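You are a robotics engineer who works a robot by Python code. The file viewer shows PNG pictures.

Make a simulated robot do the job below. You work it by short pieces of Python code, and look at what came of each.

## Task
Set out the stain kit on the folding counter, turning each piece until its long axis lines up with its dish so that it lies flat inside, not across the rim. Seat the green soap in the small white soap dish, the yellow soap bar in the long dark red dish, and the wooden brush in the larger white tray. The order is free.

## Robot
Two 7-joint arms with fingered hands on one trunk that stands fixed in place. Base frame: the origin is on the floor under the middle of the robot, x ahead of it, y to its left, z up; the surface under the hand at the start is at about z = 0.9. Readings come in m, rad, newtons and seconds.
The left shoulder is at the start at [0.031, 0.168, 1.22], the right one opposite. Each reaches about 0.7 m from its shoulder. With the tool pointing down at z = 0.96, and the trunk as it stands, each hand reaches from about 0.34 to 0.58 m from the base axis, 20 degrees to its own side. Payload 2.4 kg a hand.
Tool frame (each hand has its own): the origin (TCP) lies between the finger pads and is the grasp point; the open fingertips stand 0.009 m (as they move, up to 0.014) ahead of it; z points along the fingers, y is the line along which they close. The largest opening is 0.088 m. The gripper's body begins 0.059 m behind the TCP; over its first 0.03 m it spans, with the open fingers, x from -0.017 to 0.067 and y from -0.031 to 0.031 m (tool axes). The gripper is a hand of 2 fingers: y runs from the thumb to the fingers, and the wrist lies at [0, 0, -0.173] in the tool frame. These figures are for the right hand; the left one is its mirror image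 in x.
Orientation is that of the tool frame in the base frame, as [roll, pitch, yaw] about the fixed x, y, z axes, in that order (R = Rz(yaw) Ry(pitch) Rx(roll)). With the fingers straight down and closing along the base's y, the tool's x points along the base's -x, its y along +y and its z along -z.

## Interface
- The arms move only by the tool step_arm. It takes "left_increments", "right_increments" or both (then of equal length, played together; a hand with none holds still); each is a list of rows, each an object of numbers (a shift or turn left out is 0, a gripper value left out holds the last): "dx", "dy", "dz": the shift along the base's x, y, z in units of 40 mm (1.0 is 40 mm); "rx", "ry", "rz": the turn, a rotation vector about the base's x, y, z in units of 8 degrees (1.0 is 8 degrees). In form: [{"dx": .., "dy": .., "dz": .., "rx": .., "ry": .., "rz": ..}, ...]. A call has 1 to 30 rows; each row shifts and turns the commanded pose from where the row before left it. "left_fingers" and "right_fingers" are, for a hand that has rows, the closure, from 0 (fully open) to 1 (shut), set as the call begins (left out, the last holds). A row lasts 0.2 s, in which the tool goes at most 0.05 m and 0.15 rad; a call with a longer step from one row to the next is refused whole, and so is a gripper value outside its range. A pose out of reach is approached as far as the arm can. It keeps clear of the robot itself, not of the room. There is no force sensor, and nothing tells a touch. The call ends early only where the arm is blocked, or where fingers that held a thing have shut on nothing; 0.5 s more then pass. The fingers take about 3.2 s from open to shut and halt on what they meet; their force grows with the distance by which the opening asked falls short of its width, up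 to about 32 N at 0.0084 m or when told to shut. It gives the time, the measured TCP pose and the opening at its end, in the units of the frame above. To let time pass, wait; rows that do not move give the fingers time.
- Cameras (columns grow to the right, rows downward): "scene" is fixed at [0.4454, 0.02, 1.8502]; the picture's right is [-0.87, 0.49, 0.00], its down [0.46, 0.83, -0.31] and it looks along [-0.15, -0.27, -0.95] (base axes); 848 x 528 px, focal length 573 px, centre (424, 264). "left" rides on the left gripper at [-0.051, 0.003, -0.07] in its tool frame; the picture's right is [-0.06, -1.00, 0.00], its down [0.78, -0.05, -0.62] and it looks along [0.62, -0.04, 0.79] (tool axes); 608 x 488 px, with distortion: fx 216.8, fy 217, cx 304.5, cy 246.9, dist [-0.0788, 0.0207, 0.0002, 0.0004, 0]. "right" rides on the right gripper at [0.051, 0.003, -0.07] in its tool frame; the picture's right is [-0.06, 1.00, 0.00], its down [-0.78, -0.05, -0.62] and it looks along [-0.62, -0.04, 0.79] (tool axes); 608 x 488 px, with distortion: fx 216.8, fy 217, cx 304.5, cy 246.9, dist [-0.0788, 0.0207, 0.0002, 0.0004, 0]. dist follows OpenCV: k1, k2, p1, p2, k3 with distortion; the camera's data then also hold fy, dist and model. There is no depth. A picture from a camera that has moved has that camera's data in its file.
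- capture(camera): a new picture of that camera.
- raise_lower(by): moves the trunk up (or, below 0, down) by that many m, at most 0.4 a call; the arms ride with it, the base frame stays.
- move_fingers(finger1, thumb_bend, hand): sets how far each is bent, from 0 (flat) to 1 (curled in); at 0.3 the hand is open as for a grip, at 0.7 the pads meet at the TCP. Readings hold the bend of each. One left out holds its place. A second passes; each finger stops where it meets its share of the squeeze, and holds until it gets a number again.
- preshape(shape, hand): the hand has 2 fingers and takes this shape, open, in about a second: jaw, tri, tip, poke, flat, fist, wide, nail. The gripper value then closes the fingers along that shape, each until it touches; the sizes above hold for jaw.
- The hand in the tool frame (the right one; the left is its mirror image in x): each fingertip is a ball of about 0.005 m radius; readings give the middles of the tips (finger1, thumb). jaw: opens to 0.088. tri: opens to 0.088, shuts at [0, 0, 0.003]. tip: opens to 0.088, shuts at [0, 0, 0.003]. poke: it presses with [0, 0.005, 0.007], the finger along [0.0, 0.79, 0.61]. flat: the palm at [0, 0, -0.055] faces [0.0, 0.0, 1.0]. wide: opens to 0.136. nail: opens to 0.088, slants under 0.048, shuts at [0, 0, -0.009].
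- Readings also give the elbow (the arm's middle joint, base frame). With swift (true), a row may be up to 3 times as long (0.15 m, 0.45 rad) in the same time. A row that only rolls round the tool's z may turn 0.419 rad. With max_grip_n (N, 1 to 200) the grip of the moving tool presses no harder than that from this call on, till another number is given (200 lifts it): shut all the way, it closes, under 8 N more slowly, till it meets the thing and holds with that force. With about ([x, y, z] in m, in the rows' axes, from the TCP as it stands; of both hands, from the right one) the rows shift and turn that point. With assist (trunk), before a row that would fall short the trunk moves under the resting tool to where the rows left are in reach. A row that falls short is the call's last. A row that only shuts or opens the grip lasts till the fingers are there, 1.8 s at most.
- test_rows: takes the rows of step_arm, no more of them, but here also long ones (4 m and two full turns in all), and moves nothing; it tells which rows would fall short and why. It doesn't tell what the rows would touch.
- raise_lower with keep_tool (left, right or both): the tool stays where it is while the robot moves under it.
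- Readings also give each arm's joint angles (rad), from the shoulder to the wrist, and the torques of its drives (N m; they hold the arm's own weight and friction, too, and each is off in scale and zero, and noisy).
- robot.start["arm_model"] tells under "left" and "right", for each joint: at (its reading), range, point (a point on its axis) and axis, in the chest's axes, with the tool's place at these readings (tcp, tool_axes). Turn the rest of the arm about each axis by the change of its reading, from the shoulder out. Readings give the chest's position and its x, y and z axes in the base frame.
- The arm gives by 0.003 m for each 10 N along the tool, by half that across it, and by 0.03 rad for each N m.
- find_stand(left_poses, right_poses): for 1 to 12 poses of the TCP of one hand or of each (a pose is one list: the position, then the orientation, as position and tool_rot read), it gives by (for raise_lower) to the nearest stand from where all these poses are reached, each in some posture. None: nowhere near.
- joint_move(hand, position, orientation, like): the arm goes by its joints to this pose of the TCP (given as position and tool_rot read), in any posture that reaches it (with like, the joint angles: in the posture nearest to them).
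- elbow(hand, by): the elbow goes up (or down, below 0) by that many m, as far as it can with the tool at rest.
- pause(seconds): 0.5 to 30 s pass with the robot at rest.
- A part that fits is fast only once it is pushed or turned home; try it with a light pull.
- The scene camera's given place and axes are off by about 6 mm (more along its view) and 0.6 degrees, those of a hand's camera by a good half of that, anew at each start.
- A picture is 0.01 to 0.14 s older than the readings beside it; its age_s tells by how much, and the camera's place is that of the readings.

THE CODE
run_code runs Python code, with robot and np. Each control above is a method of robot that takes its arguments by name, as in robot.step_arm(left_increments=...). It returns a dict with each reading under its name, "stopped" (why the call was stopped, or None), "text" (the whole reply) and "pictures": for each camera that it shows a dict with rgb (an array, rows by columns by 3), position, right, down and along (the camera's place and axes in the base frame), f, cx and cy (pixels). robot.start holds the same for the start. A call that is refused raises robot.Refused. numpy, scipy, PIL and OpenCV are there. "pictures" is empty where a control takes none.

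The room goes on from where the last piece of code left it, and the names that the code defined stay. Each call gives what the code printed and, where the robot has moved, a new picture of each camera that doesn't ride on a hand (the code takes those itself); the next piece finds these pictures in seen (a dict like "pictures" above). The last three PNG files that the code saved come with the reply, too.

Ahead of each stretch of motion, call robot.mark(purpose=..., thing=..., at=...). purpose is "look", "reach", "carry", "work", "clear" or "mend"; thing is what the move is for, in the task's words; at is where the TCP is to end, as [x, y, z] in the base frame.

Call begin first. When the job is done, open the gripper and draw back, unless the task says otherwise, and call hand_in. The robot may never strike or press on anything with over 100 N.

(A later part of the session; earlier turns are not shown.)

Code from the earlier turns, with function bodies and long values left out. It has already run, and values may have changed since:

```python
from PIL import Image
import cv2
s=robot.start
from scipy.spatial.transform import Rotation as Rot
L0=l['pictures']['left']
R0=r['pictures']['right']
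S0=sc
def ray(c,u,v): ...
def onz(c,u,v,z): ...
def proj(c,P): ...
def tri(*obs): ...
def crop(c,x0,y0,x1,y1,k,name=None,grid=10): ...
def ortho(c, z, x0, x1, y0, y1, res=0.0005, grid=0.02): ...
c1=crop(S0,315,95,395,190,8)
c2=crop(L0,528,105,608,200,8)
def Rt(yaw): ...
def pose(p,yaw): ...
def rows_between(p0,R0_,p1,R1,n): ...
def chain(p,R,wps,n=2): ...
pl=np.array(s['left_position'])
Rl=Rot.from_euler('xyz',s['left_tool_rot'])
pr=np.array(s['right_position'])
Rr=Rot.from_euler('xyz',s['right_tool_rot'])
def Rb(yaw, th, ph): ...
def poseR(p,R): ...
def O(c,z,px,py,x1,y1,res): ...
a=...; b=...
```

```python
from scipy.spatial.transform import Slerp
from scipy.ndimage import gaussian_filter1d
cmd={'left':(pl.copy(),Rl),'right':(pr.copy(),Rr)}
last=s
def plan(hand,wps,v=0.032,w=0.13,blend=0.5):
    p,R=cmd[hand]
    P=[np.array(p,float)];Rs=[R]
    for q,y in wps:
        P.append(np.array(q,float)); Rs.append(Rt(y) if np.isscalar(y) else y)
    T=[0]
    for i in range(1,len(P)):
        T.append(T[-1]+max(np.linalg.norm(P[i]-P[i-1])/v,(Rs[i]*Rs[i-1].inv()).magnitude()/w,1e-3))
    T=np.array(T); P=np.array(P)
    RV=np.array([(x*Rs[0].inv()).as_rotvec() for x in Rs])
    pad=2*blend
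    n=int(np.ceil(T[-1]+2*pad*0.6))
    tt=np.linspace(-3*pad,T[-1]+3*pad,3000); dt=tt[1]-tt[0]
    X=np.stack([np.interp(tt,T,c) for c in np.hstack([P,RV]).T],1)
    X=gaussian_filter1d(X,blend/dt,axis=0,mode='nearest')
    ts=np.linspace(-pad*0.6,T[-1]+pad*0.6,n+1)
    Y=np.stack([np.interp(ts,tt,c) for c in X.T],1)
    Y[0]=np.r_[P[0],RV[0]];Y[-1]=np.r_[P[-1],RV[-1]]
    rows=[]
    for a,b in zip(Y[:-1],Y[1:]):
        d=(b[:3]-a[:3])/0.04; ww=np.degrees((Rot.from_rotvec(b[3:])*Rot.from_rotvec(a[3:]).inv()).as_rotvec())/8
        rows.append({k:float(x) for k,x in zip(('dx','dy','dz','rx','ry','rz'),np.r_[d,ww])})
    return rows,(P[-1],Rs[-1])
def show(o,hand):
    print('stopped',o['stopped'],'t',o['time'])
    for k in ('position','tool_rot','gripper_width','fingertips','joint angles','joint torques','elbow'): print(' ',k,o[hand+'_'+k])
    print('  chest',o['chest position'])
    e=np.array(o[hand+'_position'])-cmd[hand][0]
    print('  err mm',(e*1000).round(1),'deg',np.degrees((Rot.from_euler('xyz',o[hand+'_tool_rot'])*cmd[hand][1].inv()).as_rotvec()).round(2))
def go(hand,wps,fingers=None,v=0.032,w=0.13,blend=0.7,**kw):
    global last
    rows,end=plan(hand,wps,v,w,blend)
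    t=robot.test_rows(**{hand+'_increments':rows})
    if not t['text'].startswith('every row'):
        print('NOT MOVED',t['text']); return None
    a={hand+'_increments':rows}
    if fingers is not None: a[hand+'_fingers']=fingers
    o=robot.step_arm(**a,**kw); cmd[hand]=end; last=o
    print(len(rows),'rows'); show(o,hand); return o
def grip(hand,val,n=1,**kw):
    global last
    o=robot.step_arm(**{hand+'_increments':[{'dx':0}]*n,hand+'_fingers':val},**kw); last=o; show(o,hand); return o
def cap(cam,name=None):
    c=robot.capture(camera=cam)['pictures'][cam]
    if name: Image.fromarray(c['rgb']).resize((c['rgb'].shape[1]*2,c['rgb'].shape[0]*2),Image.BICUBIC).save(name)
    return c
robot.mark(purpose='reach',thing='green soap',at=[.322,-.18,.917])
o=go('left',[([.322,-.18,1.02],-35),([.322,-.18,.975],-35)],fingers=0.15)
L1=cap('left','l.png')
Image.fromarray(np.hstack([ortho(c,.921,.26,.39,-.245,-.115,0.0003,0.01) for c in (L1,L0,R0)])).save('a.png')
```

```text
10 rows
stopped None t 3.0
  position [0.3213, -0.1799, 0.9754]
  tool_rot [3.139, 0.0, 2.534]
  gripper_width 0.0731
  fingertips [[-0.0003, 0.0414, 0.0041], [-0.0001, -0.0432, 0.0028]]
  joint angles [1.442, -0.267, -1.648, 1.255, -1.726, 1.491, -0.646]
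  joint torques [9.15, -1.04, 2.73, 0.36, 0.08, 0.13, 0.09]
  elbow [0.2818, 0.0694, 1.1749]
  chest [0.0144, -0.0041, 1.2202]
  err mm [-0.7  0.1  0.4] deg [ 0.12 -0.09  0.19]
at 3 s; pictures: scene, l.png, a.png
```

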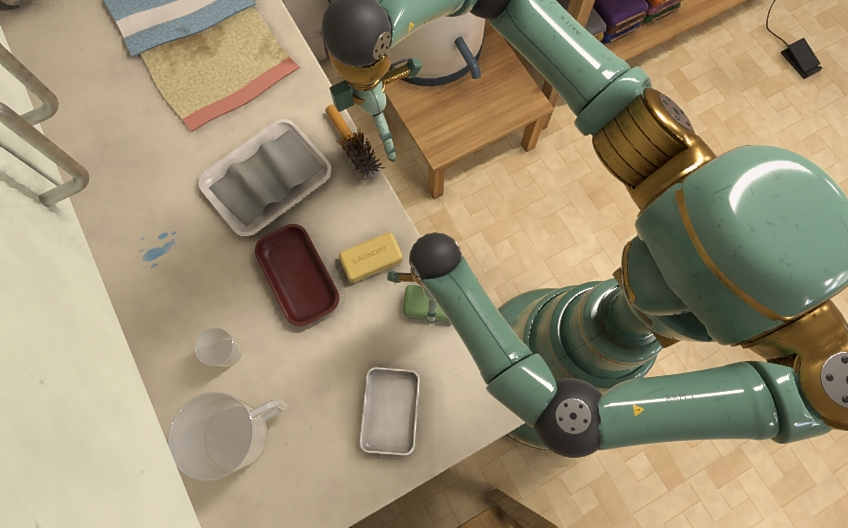

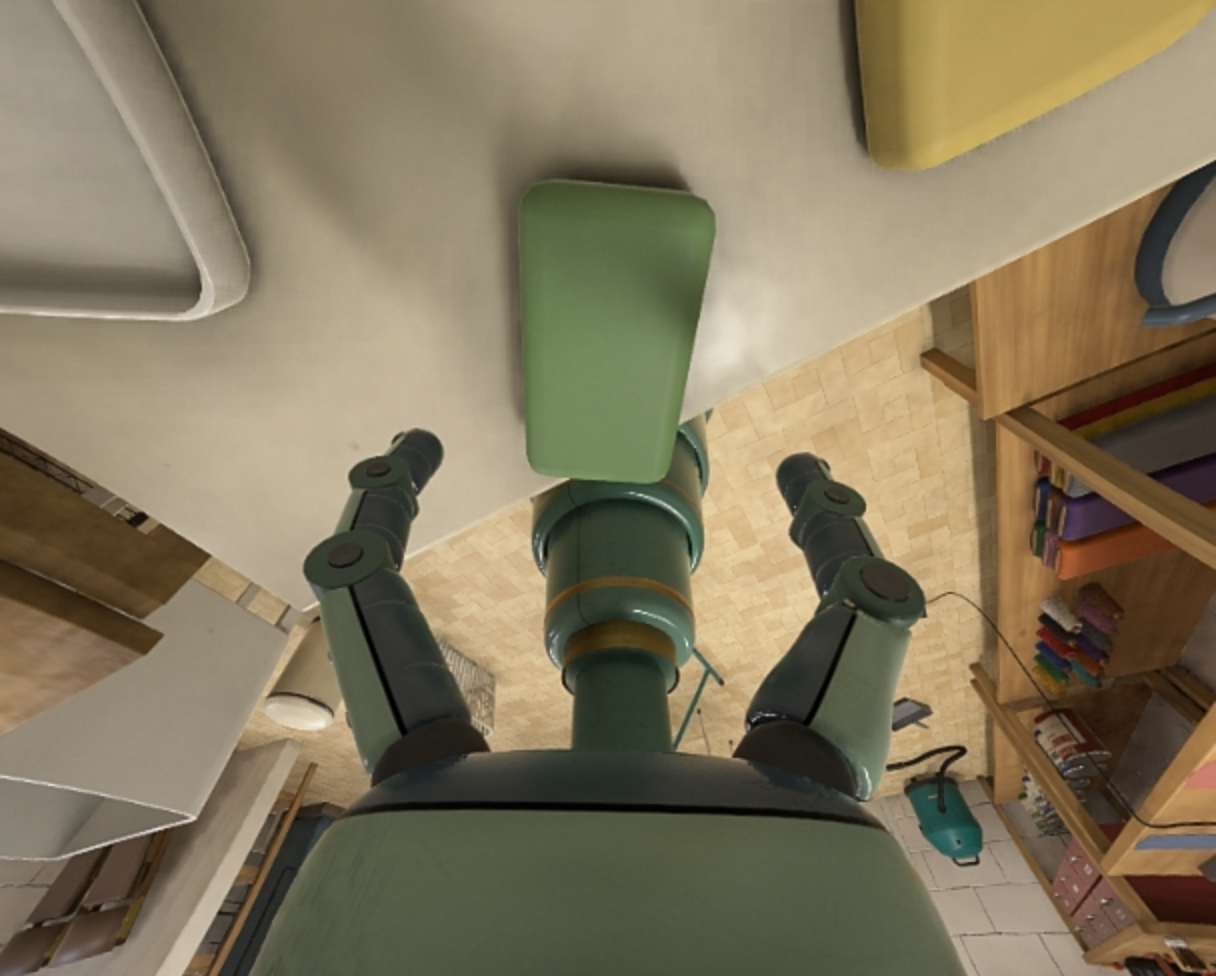

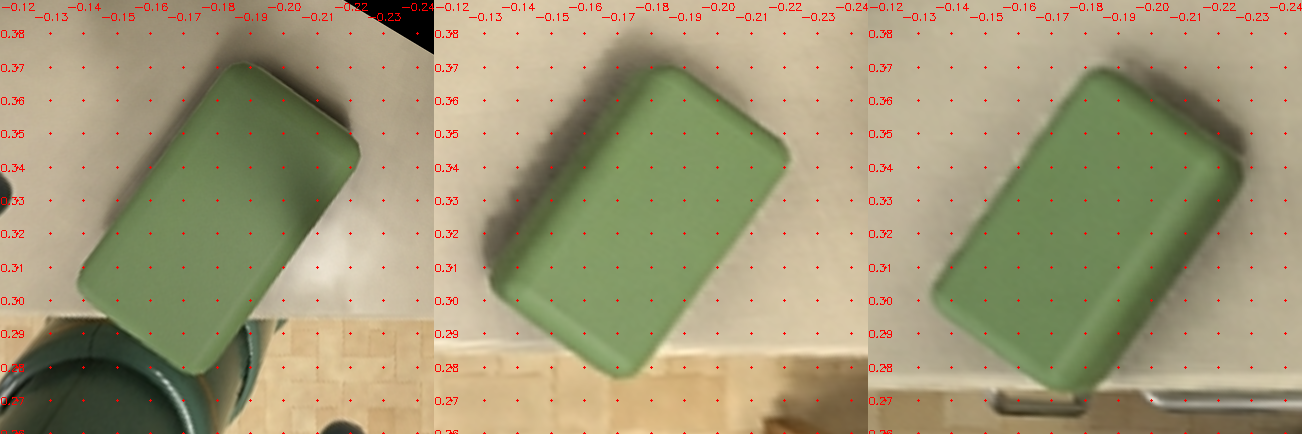

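```python
def tips(o,hand):
    R=Rot.from_euler('xyz',o[hand+'_tool_rot']); return np.array(o[hand+'_position'])+R.apply(o[hand+'_fingertips'])
def tipview(c,o,hand):
    ims=[]
    for T in tips(o,hand):
        u,v=proj(c,T)[0]; x0,y0=int(u)-30,int(v)-30
        im=crop(c,x0,y0,x0+60,y0+60,8)
        im=(255*(im/255.)**.6).astype(np.uint8)
        d=T-c['position']; d/=np.linalg.norm(d); a=np.cross(d,[0,0,1]);a/=np.linalg.norm(a);b=np.cross(d,a)
        for t in np.linspace(0,6.28,40):
            q=proj(c,T+.005*(a*np.cos(t)+b*np.sin(t)))[0]
            cv2.circle(im,(int((q[0]-x0+.5)*8),int((q[1]-y0+.5)*8)),1,(255,255,0),-1)
        ims.append(im)
    return np.hstack(ims)
oL1=o
Image.fromarray(np.vstack([tipview(L1,o,'left'),tipview(R0,s,'right')])).save('a.png')
# silhouettes
from scipy.optimize import least_squares
def contour(c,seedP,kind):
    im=cv2.resize(c['rgb'],None,fx=4,fy=4,interpolation=cv2.INTER_CUBIC).astype(float)
    im=cv2.GaussianBlur(im,(0,0),2); R_,G,B=im[...,0],im[...,1],im[...,2]
    m=((G-R_)/(G+R_+1)>0.035)&((G-B)/(G+B+1)>0.13) if kind=='g' else ((G-B)/(G+B+1)>0.22)&(R_>G)&(G>0.65*R_)
    m=cv2.morphologyEx(m.astype(np.uint8),cv2.MORPH_OPEN,np.ones((5,5),np.uint8))
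    n,lab=cv2.connectedComponents(m); u,v=proj(c,seedP)[0]
    mm=(lab==lab[int(v*4),int(u*4)]).astype(np.uint8)
    ct=max(cv2.findContours(mm,cv2.RETR_EXTERNAL,cv2.CHAIN_APPROX_NONE)[0],key=len)[:,0]
    ct=ct[np.linspace(0,len(ct)-1,80).astype(int)]
    return (ct+.5)/4-.5
def fitbox(cams,x0,kind):
    rs=[]
    for c in cams:
        ct=contour(c,[x0[0],x0[1],x0[5]],kind); rs.append((np.array(c['position']),np.array([ray(c,*p)[1] for p in ct])))
    zs=np.linspace(.89,.945,111)
    def f(x):
        cx,cy,a,L,W,zt,zb,rr=x[:8]; out=[]
        for i,(o_,D) in enumerate(rs):
            off=np.r_[x[8+2*(i-1):10+2*(i-1)],0] if i else 0
            P=o_+off+D[:,None,:]*((zs[None,:]-o_[2])/D[:,2:3])[...,None]-[cx,cy,(zt+zb)/2]
            ca,sa=np.cos(np.radians(a)),np.sin(np.radians(a))
            Q=np.abs(np.stack([P[...,0]*ca+P[...,1]*sa,-P[...,0]*sa+P[...,1]*ca,P[...,2]],-1))-(np.array([L,W,zt-zb])/2-rr)
            sd=np.linalg.norm(np.maximum(Q,0),axis=-1)+np.minimum(Q.max(-1),0)-rr
            out.append(sd.min(1)/0.0007)
        out.append(x[8:]/0.001)
        return np.concatenate(out)
    r_=least_squares(f,np.r_[x0,np.zeros(2*len(cams)-2)],loss='soft_l1',x_scale=np.r_[.001,.001,1,np.full(3+2*len(cams),.001)])
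    return r_.x.round(4),np.median(np.abs(r_.fun))
print(fitbox([L1,L0,R0,S0],[.323,-.18,-36,.085,.048,.923,.9,.005],'g'))
print(fitbox([R0,L0,S0],[.37,-.30,-4,.1,.053,.93,.9,.005],'y'))
```

```text
(array([ 3.22400e-01, -1.79200e-01, -3.52303e+01,  8.59000e-02,
        4.38000e-02,  9.31900e-01,  9.03100e-01, -1.32000e-02,
       -5.00000e-04, -3.20000e-03,  1.20000e-03,  1.80000e-03,
        1.60000e-03,  2.10000e-03]), np.float64(0.5722618226543092))
(array([ 3.7330e-01, -2.9950e-01, -5.4775e+00,  1.0020e-01,  5.3700e-02,
        9.2440e-01,  8.9520e-01,  8.5000e-03,  6.0000e-04, -9.0000e-04,
        1.6000e-03,  5.2000e-03]), np.float64(0.3451237499131683))
at 3 s; pictures: a.png
```

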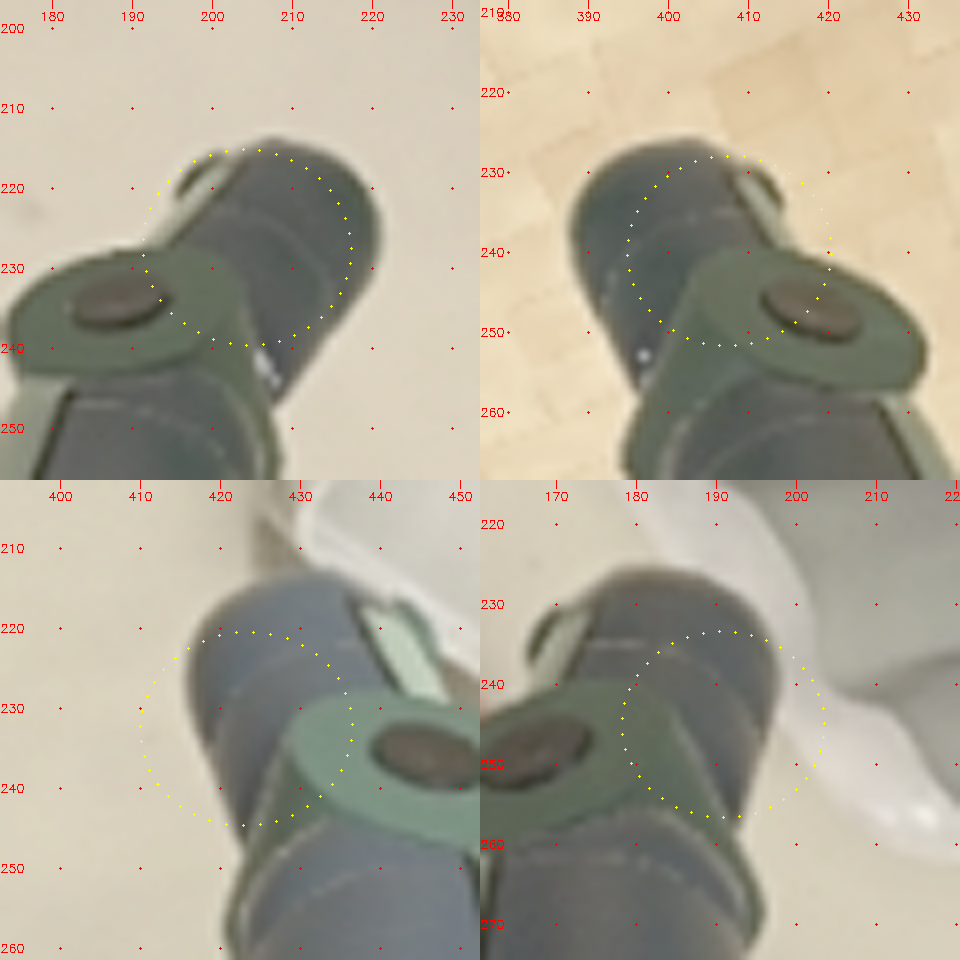

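```python
np.set_printoptions(suppress=True,precision=4)
def calib(c,o,hand,T,uv):
    R=Rot.from_euler('xyz',o[hand+'_tool_rot']); P=np.array(o[hand+'_position'])+R.apply(T)
    A=np.stack([c['right'],c['down'],c['along']],1)
    r_=least_squares(lambda d:(proj(dict(c,position=c['position']+A@d),P)-uv).ravel(),np.zeros(3))
    print(r_.x,r_.fun); return r_.x
OFF={'left':calib(L1,oL1,'left',[[0,.0416,.0032],[0,-.0426,.0032]],np.array([[209,225.8],[400.5,237.7]])),
'right':calib(R0,s,'right',[[0,.049,.003],[0,-.05,.003]],np.array([[429.5,225.3],[184.5,238.3]]))}
def fix(c,hand):
    A=np.stack([c['right'],c['down'],c['along']],1); return dict(c,position=c['position']+A@OFF[hand])
L0f,L1f,R0f=fix(L0,'left'),fix(L1,'left'),fix(R0,'right')
def contour(c,seedP,kind):
    im=cv2.resize(c['rgb'],None,fx=4,fy=4,interpolation=cv2.INTER_CUBIC).astype(float)
    im=cv2.GaussianBlur(im,(0,0),2); R_,G,B=im[...,0],im[...,1],im[...,2]
    m=((G-R_)/(G+R_+1)>0.035)&((G-B)/(G+B+1)>0.15)&(R_>B+3) if kind=='g' else ((G-B)/(G+B+1)>0.22)&(R_>G)&(G>0.65*R_)
    m=cv2.morphologyEx(m.astype(np.uint8),cv2.MORPH_OPEN,cv2.getStructuringElement(cv2.MORPH_ELLIPSE,(21,21)))
    n,lab=cv2.connectedComponents(m); u,v=proj(c,seedP)[0]
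    mm=(lab==lab[int(v*4),int(u*4)]).astype(np.uint8)
    ct=max(cv2.findContours(mm,cv2.RETR_EXTERNAL,cv2.CHAIN_APPROX_NONE)[0],key=len)[:,0]
    ct=ct[np.linspace(0,len(ct)-1,80).astype(int)]
    return (ct+.5)/4-.5
print(fitbox([L1f,L0f,R0f,S0],[.323,-.18,-36,.085,.048,.923,.9,.005],'g'))
print(fitbox([R0f,L0f,S0],[.37,-.30,-4,.1,.053,.93,.9,.005],'y'))
print('counter corner',tri((S0,527,420),(L0f,228,134),(R0f,591,79)))
Image.fromarray(np.hstack([ortho(c,.921,.26,.39,-.245,-.115,0.0003,0.01) for c in (L1f,L0f,R0f)])).save('a.png')
Image.fromarray(np.vstack([np.hstack([ortho(c,.92,.37,.54,-.15,.03,0.0003,0.01) for c in cs]) for cs in ((L1f,L0f),(R0f,S0))])).save('b.png')
Image.fromarray(tipview(L0f,s,'left')).save('c.png')
```

```text
[-0.      0.0014 -0.005 ] [-0.0491  1.0702  0.0615 -1.1064]
[-0.0008  0.003   0.0038] [ 0.0114  0.2538 -0.0151 -0.2647]
(array([  0.3261,  -0.1813, -35.5882,   0.0866,   0.0487,   0.9329,
         0.9053,   0.008 ,   0.0006,  -0.0032,   0.0012,   0.0013,
         0.005 ,  -0.0001]), np.float64(0.3622609152210073))
(array([ 0.3768, -0.3011, -5.4812,  0.0997,  0.0531,  0.9275,  0.897 ,
        0.0085,  0.0019, -0.0009,  0.005 ,  0.0027]), np.float64(0.30203319172349363))
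counter corner (array([0.281 , 0.0589, 0.8982]), [0.003, 0.0026, 0.0005])
at 3 s; pictures: a.png, b.png, c.png
```

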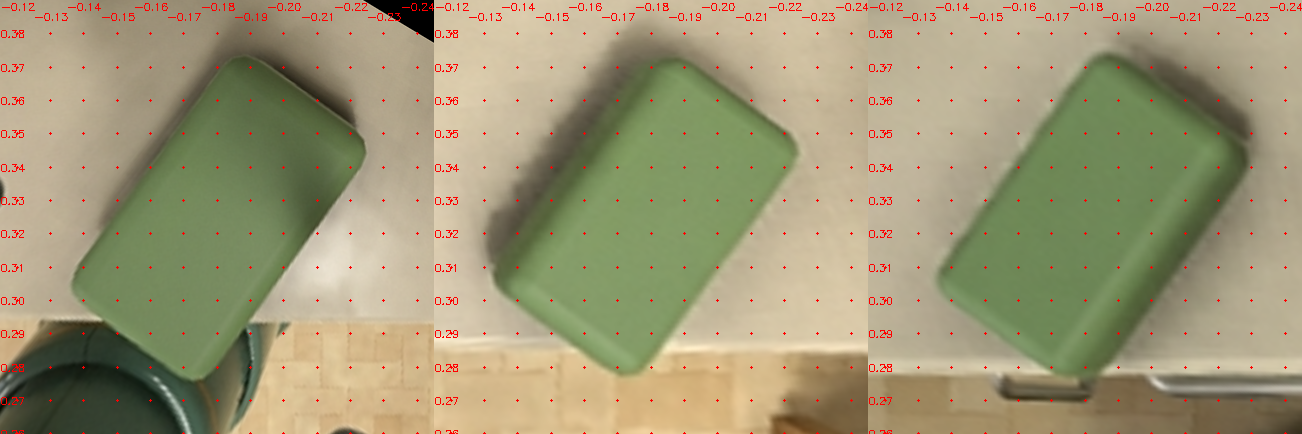

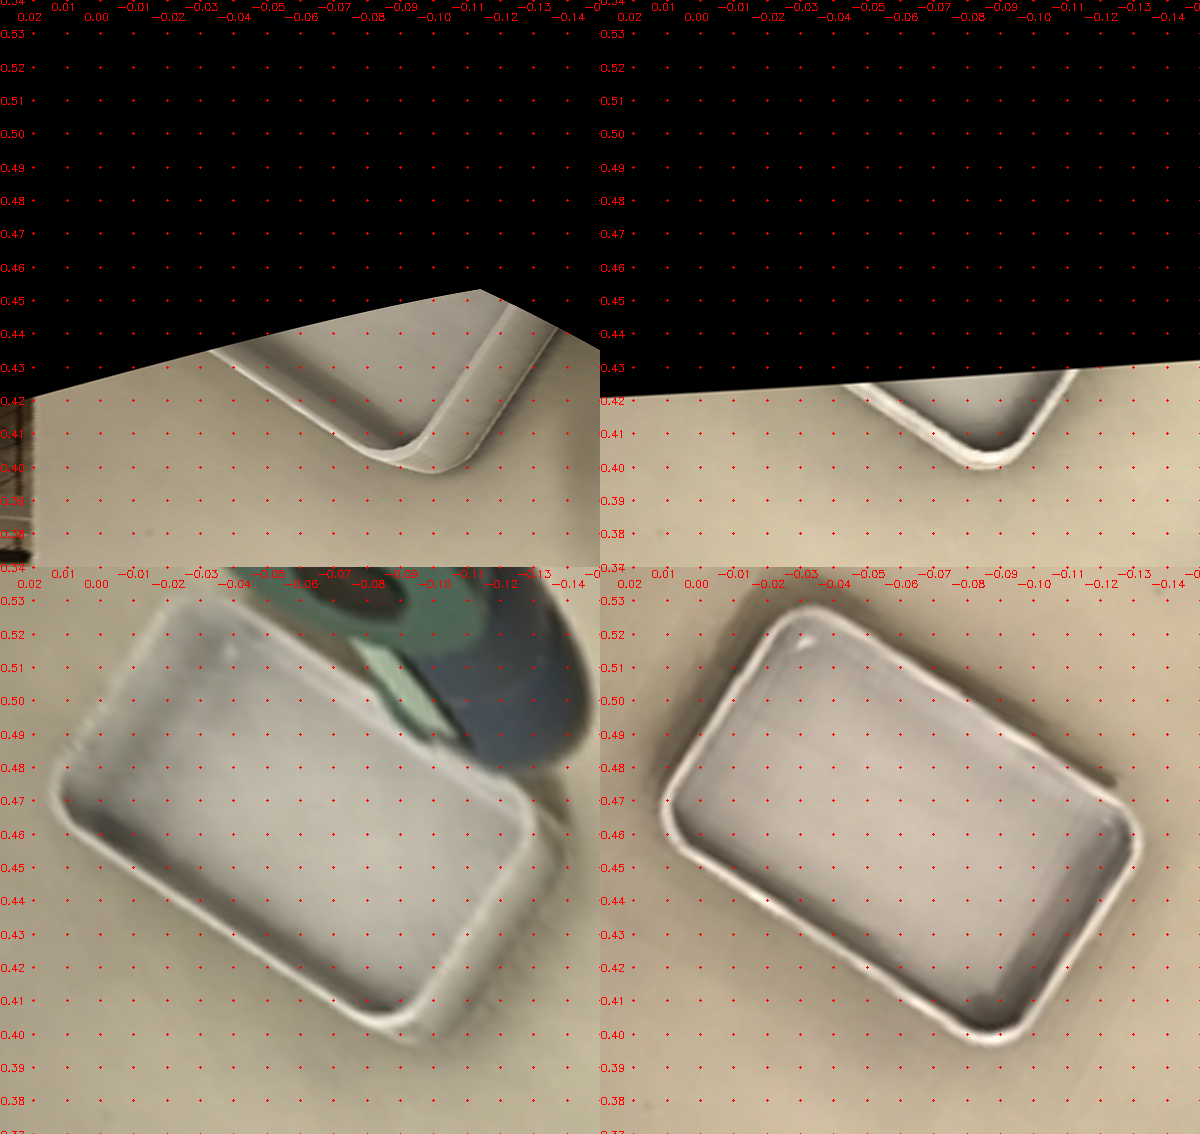

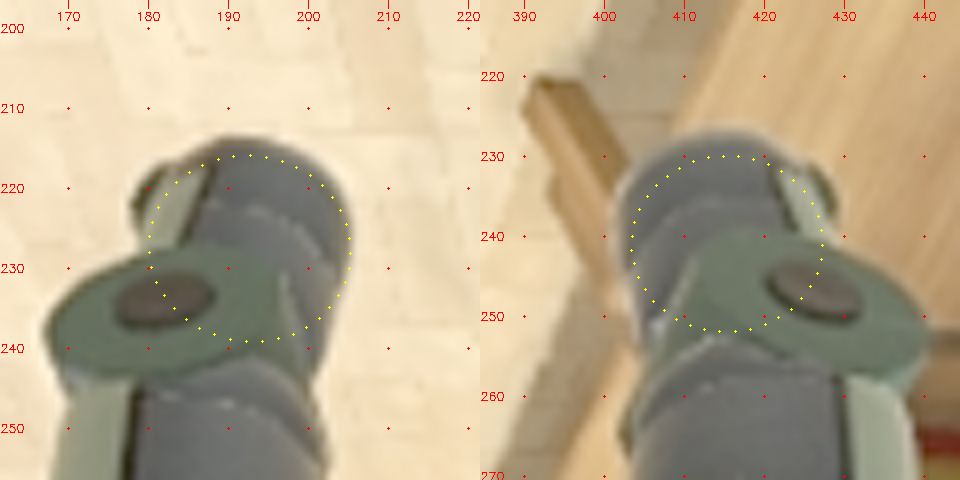

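```python
robot.mark(purpose='reach',thing='green soap',at=[.326,-.1812,.920])
o=go('left',[([.3262,-.1812,.95],-35.7),([.3262,-.1812,.9195],-35.7)],v=0.02)
o=grip('left',1.0,max_grip_n=15); oL2=o
L2=fix(cap('left','l.png'),'left')
```

```text
5 rows
stopped None t 4.6
  position [0.325, -0.1805, 0.9203]
  tool_rot [3.139, -0.003, 2.518]
  gripper_width 0.0731
  fingertips [[-0.0003, 0.0414, 0.0041], [-0.0001, -0.0432, 0.0028]]
  joint angles [1.333, -0.3, -1.738, 1.126, -1.785, 1.388, -0.726]
  joint torques [8.39, -2.38, 2.1, 0.71, 0.06, 0.11, 0.15]
  elbow [0.2687, 0.0642, 1.1476]
  chest [0.0144, -0.0041, 1.2202]
  err mm [-1.2  0.7  0.8] deg [ 0.22  0.05 -0.03]
stopped None t 9.7
  position [0.325, -0.1805, 0.9204]
  tool_rot [3.139, -0.003, 2.518]
  gripper_width 0.0
  fingertips [[0.0, 0.0028, 0.0044], [-0.0002, -0.0059, 0.0045]]
  joint angles [1.333, -0.3, -1.738, 1.126, -1.785, 1.388, -0.726]
  joint torques [8.7, -2.16, 1.97, 0.19, 0.11, 0.07, 0.09]
  elbow [0.2687, 0.0642, 1.1476]
  chest [0.0144, -0.0041, 1.2202]
  err mm [-1.2  0.7  0.9] deg [ 0.22  0.05 -0.03]
at 10 s; pictures: scene, l.png
```

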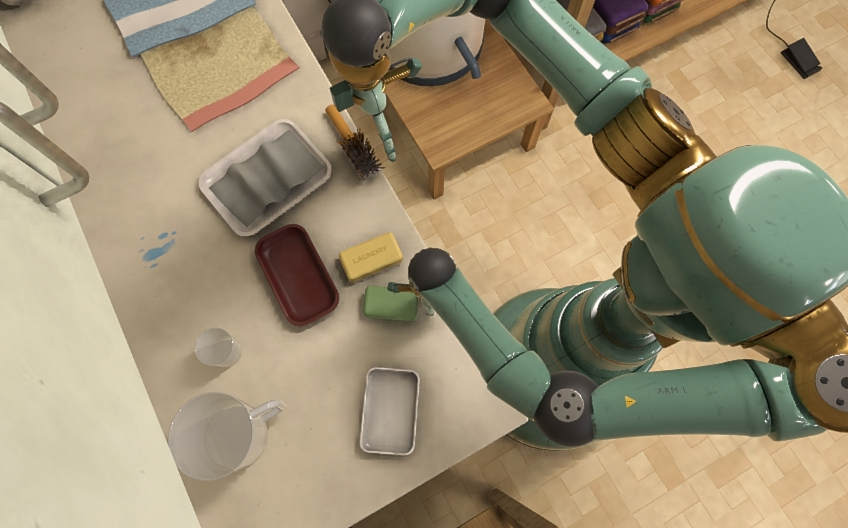

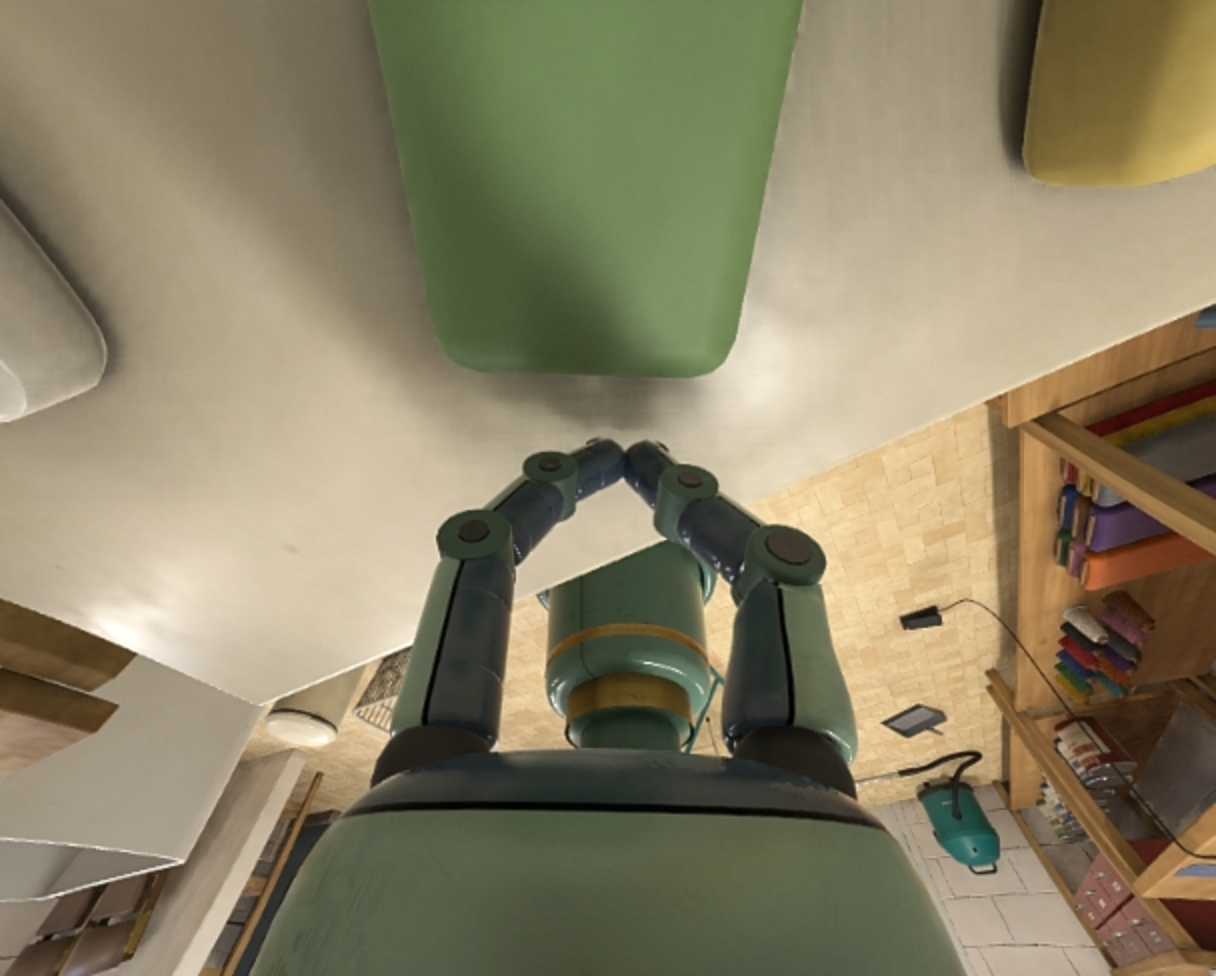

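```python
print(oL2['text'])
S2=seen['scene']; R2=fix(cap('right','r.png'),'right')
print(fitbox([R2,S2],[.373,-.213,-36,.085,.048,.927,.9,.007],'g'))
print(fitbox([R0f,S0],[.323,-.18,-36,.085,.048,.927,.9,.007],'g'))
Image.fromarray(np.hstack([ortho(c,.921,.29,.45,-.30,-.15,0.0003,0.01) for c in (L2,R2,S2)])).save('a.png')
crop(R2,300,60,500,220,6,'b.png',grid=0);
```

```text
time: 9.7
left_position: [0.325, -0.1805, 0.9204]
left_tool_rot: [3.139, -0.003, 2.518]
left_gripper_width: 0.0
left_shape: jaw
left_bend: [0.71, 0.7]
left_fingertips: [[0.0, 0.0028, 0.0044], [-0.0002, -0.0059, 0.0045]]
left_joint angles: [1.333, -0.3, -1.738, 1.126, -1.785, 1.388, -0.726]
left_joint torques: [8.7, -2.16, 1.97, 0.19, 0.11, 0.07, 0.09]
left_elbow: [0.2687, 0.0642, 1.1476]
right_position: [0.3134, -0.3559, 1.2099]
right_tool_rot: [3.139, -0.004, -3.141]
right_gripper_width: 0.0881
right_shape: jaw
right_bend: [0.3, 0.3]
right_fingertips: [[0.0, 0.0495, 0.0037], [-0.0002, -0.0494, 0.0029]]
right_joint angles: [2.335, 1.358, -1.789, 1.77, -1.314, 2.016, 2.025]
right_joint torques: [4.79, -4.62, 2.95, 0.07, 0.04, 0.0, 0.07]
right_elbow: [0.0961, -0.4253, 1.2698]
left joints allow a turn about the tool's z of: [2.269, -3.84]
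trunk travel left (down, up): [-0.45, 0.4]
chest position: [0.0144, -0.0041, 1.2202]
chest axes: [[0.9989, 0.0001, -0.0476], [0.0, 1.0, 0.0024], [0.0476, -0.0024, 0.9989]]
(array([  0.3803,  -0.2164, -34.1344,   0.0855,   0.0449,   0.9415,
         0.9082,   0.0075,   0.0001,  -0.0054]), np.float64(0.4865888053838201))
(array([  0.324 ,  -0.1851, -35.5599,   0.0861,   0.0477,   0.9388,
         0.9097,   0.0081,   0.0023,  -0.0051]), np.float64(0.3087541944965435))
at 10 s; pictures: r.png, a.png, b.png
```

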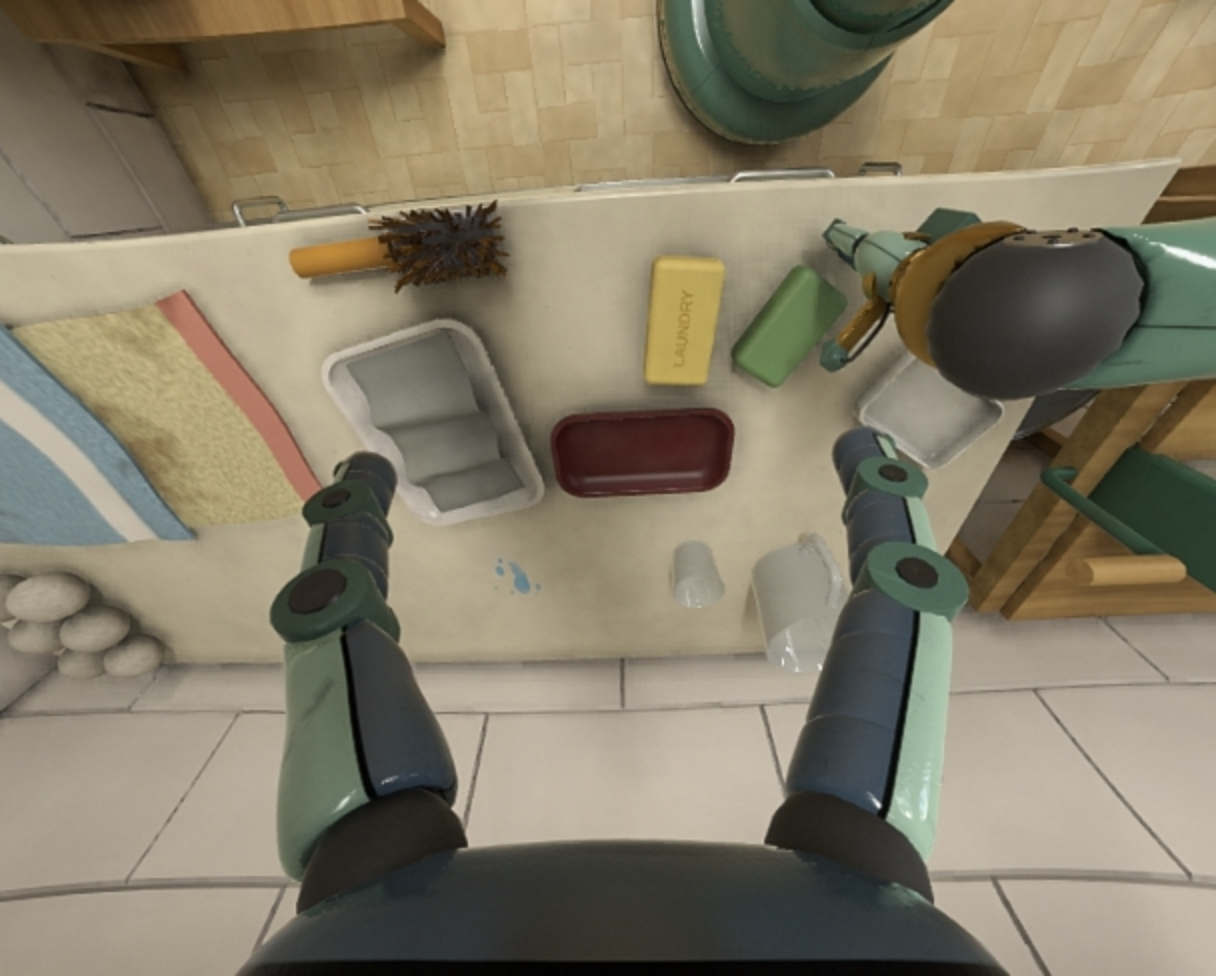

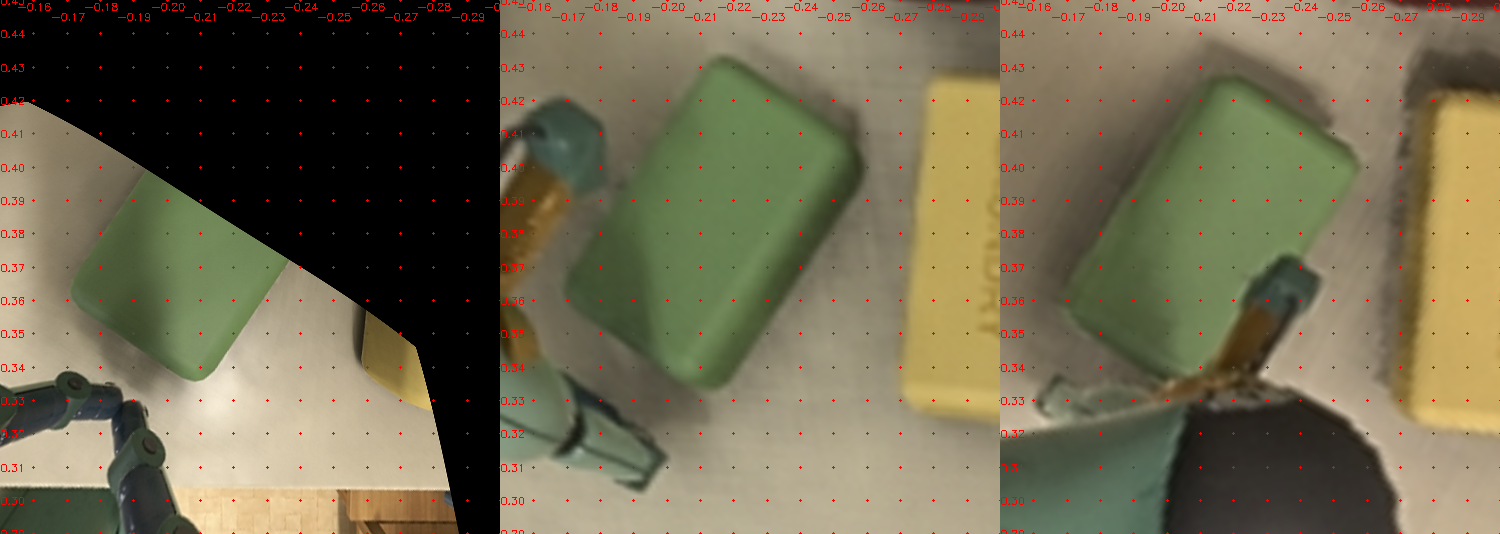

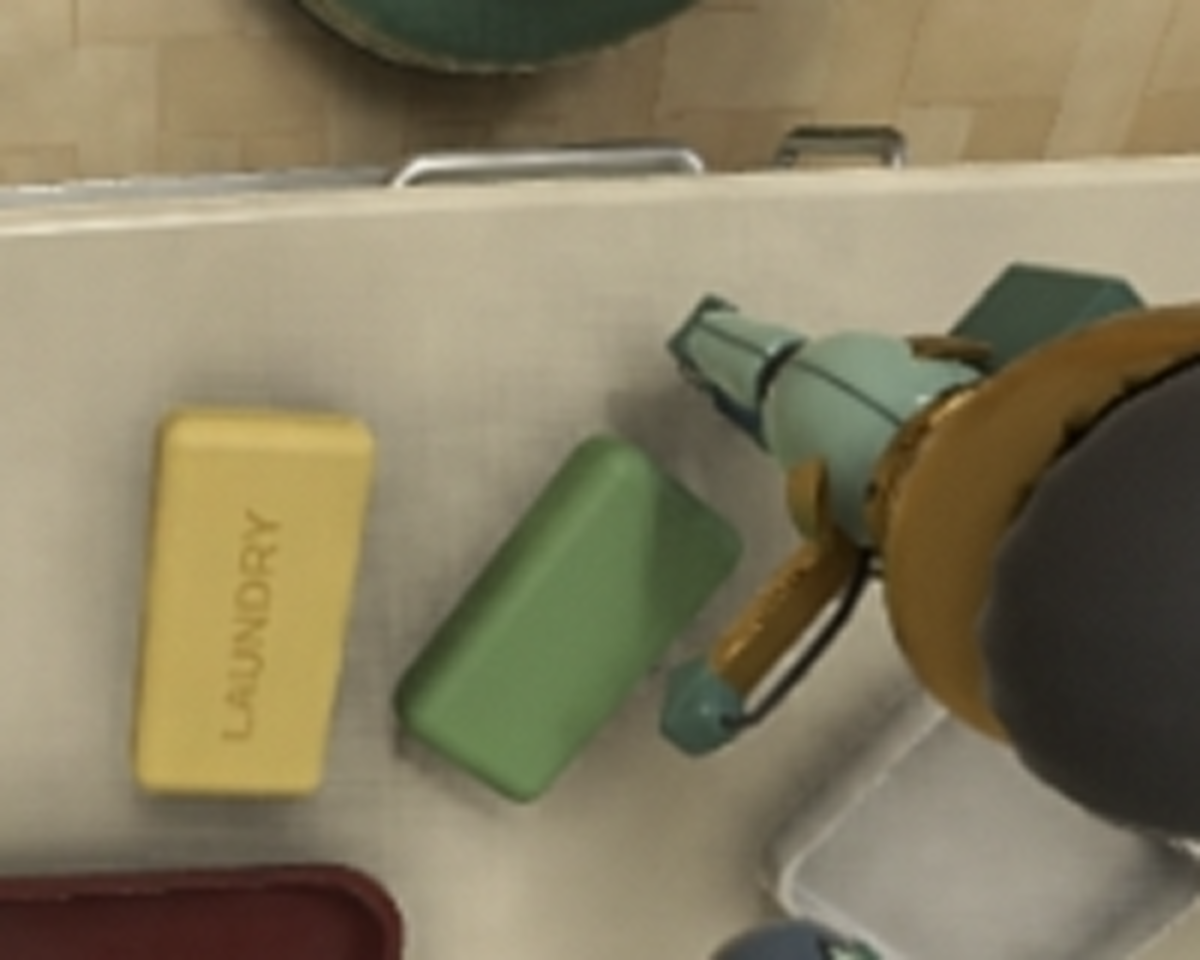

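```python
robot.mark(purpose='mend',thing='green soap',at=[.384,-.213,.918])
o=go('left',[([.328,-.182,.955],-35.7),([.384,-.213,.958],-34)],fingers=0.15,v=0.011)
L3=fix(cap('left','l.png'),'left'); R3=fix(cap('right'),'right')
print(fitbox([L3,R3],[.384,-.213,-34,.085,.048,.927,.9,.007],'g'))
Image.fromarray(np.hstack([ortho(c,.922,.31,.45,-.29,-.15,0.0003,0.01) for c in (L3,L2)])).save('a.png')
```

```text
NOT MOVED left hand would fall short: row 8, 9, 10, 11 (row 8: joint 2 at its end (1 is at the shoulder); short by 0.007 m and 0.0 rad; no clear posture reaches the last pose from here; it does with the tool turned by [-0.14, -0.209, 0.0] rad about the base axes; with assist the robot looks for a place from which the rows are in reach)
left fingertips at the last pose, as now bent (base frame): [[0.384, -0.21, 0.954], [0.379, -0.217, 0.954]]
(array([  0.3828,  -0.2128, -33.7424,   0.0896,   0.0544,   0.9151,
         0.9094,  -0.0008,  -0.0023,  -0.0018]), np.float64(0.5595139106326177))
at 10 s; pictures: scene, l.png, a.png
```

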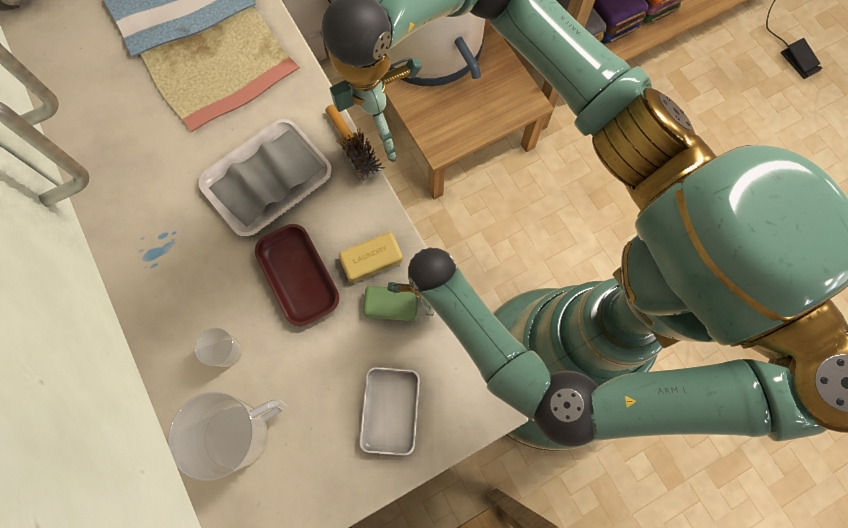

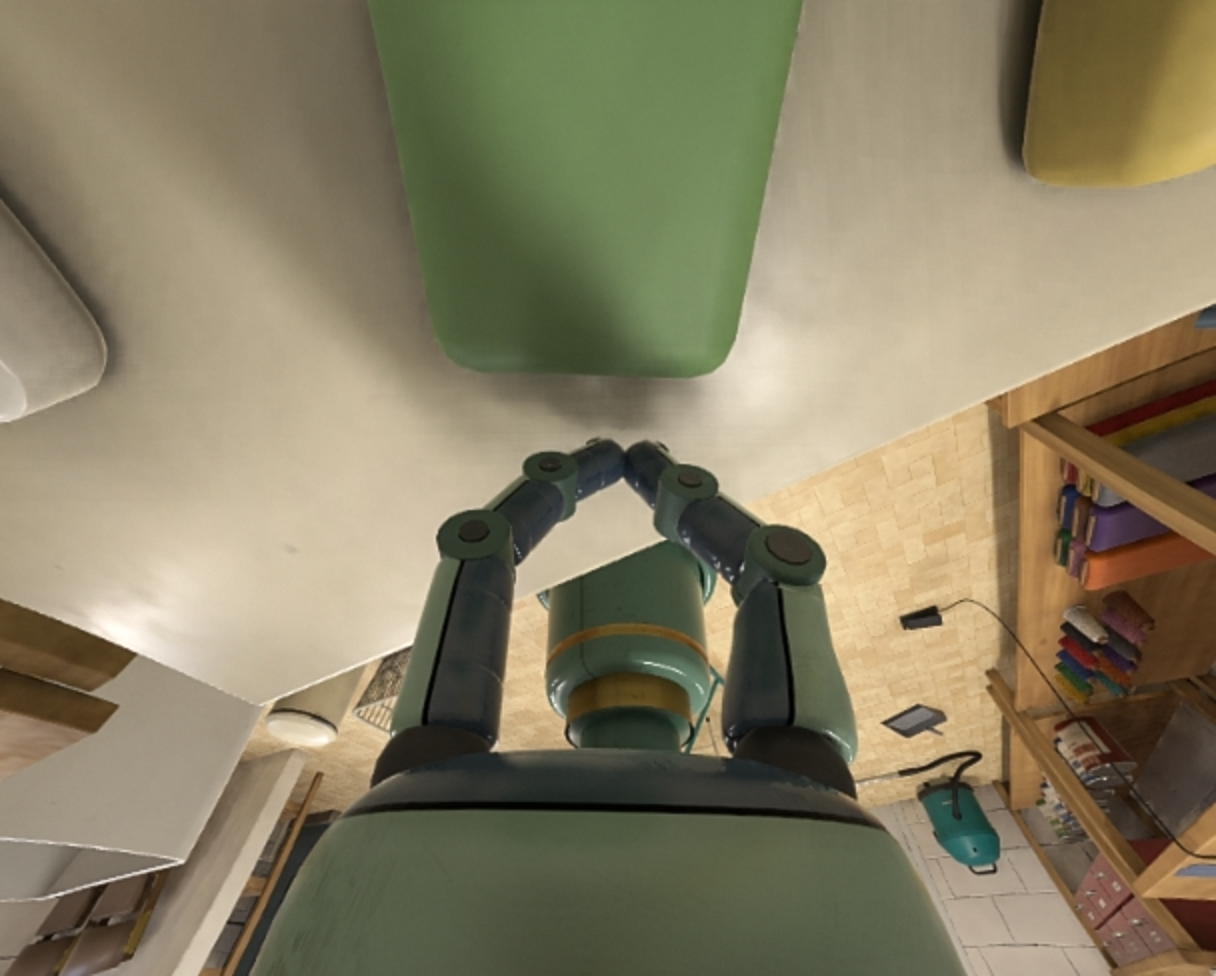

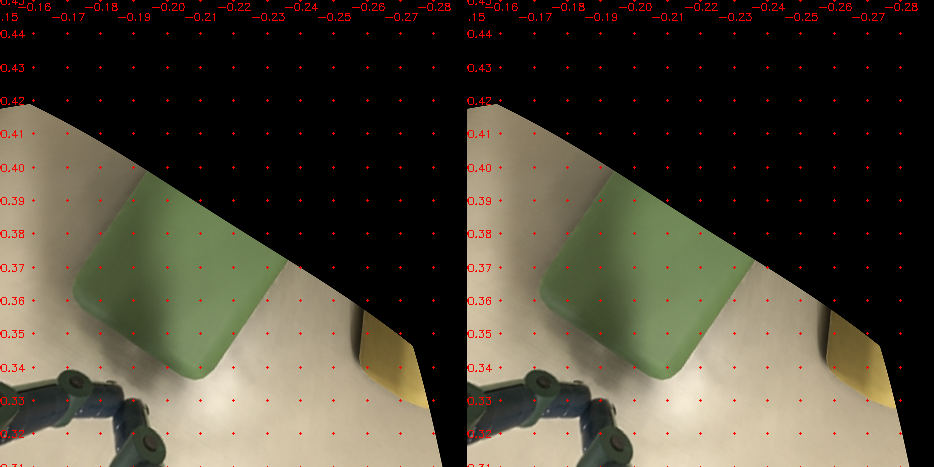

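```python
p,R=cmd['left']
for th in (15,18,20,22,25):
  for ye in (56.3,-123.7):
    t=robot.test_rows(left_increments=chain(p,R,[([.335,-.186,.955],Rb(-35,5,0)),([.384,-.213,.955],Rb(-34,th,0)),([.384,-.213,.917],Rb(-34,th,0)),([.384,-.213,.97],Rb(-34,th,0)),([.467,-.06,.97],Rb(ye,th,0)),([.467,-.06,.92],Rb(ye,th,0))],3))
    print(th,ye,t['text'].split('\n')[0][:200])
```

```text
15 56.3 every row is in reach
15 -123.7 left hand would fall short: row 18 (row 18: joint 7 at its end (1 is at the shoulder); short by 0.017 m and 0.017 rad; another posture of the arm reaches the last pose; with assist the robot looks for
18 56.3 every row is in reach
18 -123.7 left hand would fall short: row 16, 17, 18 (row 16: joint 7 at its end (1 is at the shoulder); short by 0.006 m and 0.0 rad; another posture of the arm reaches the last pose; with assist the robot loo
20 56.3 every row is in reach
20 -123.7 left hand would fall short: row 16, 17, 18 (row 16: joint 7 at its end (1 is at the shoulder); short by 0.014 m and 0.017 rad; another posture of the arm reaches the last pose; with assist the robot l
22 56.3 every row is in reach
22 -123.7 left hand would fall short: row 16, 17, 18 (row 16: joint 7 at its end (1 is at the shoulder); short by 0.015 m and 0.017 rad; another posture of the arm reaches the last pose; with assist the robot l
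25 56.3 every row is in reach
25 -123.7 left hand would fall short: row 15, 16, 17, 18 (row 15: joint 7 at its end (1 is at the shoulder); short by 0.005 m and 0.052 rad; another posture of the arm reaches the last pose; with assist the rob
at 10 s; pictures: scene
```

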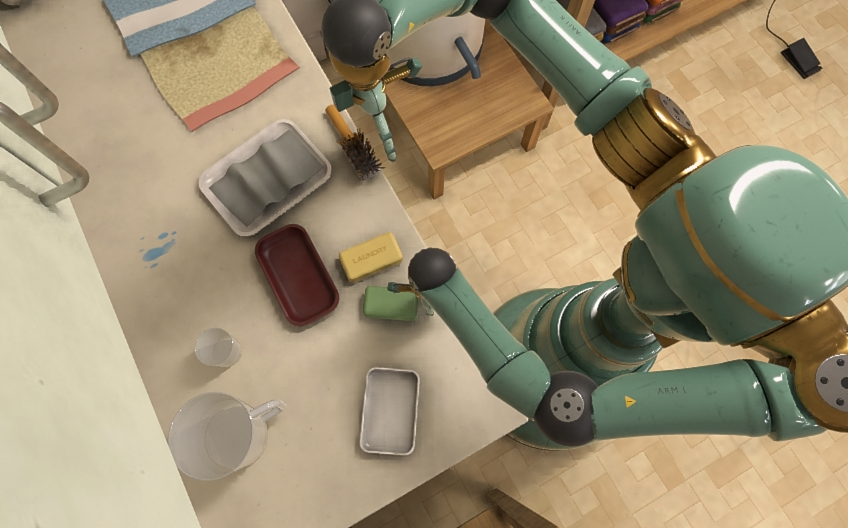

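```python
robot.mark(purpose='mend',thing='green soap',at=[.383,-.2125,.918])
o=go('left',[([.329,-.182,.955],Rb(-35.5,5,0)),([.383,-.2125,.955],Rb(-34,18,0))],fingers=0.15,v=0.011)
L3=fix(cap('left','l.png'),'left')
Image.fromarray(np.hstack([ortho(c,.922,.31,.45,-.29,-.15,0.0003,0.01) for c in (L3,L2)])).save('a.png')
print(fitbox([L3,R2],[.384,-.213,-34,.085,.048,.927,.9,.007],'g'))
```

```text
11 rows
stopped None t 12.4
  position [0.3824, -0.2103, 0.9559]
  tool_rot [3.139, 0.312, 2.551]
  gripper_width 0.0743
  fingertips [[0.0005, 0.0419, 0.0036], [0.0001, -0.0423, 0.0028]]
  joint angles [1.412, -0.305, -1.721, 1.108, -1.96, 1.204, -0.656]
  joint torques [9.34, -1.72, 2.09, 0.3, -0.03, 0.05, 0.16]
  elbow [0.2762, 0.06, 1.1679]
  chest [0.0145, -0.004, 1.2202]
  err mm [-0.6  2.2  0.9] deg [0.19 0.02 0.21]
(array([  0.3843,  -0.2136, -33.7145,   0.0891,   0.0509,   0.9277,
         0.9003,   0.0089,   0.    ,  -0.0017]), np.float64(0.25372433862497334))
at 12 s; pictures: scene, l.png, a.png
```

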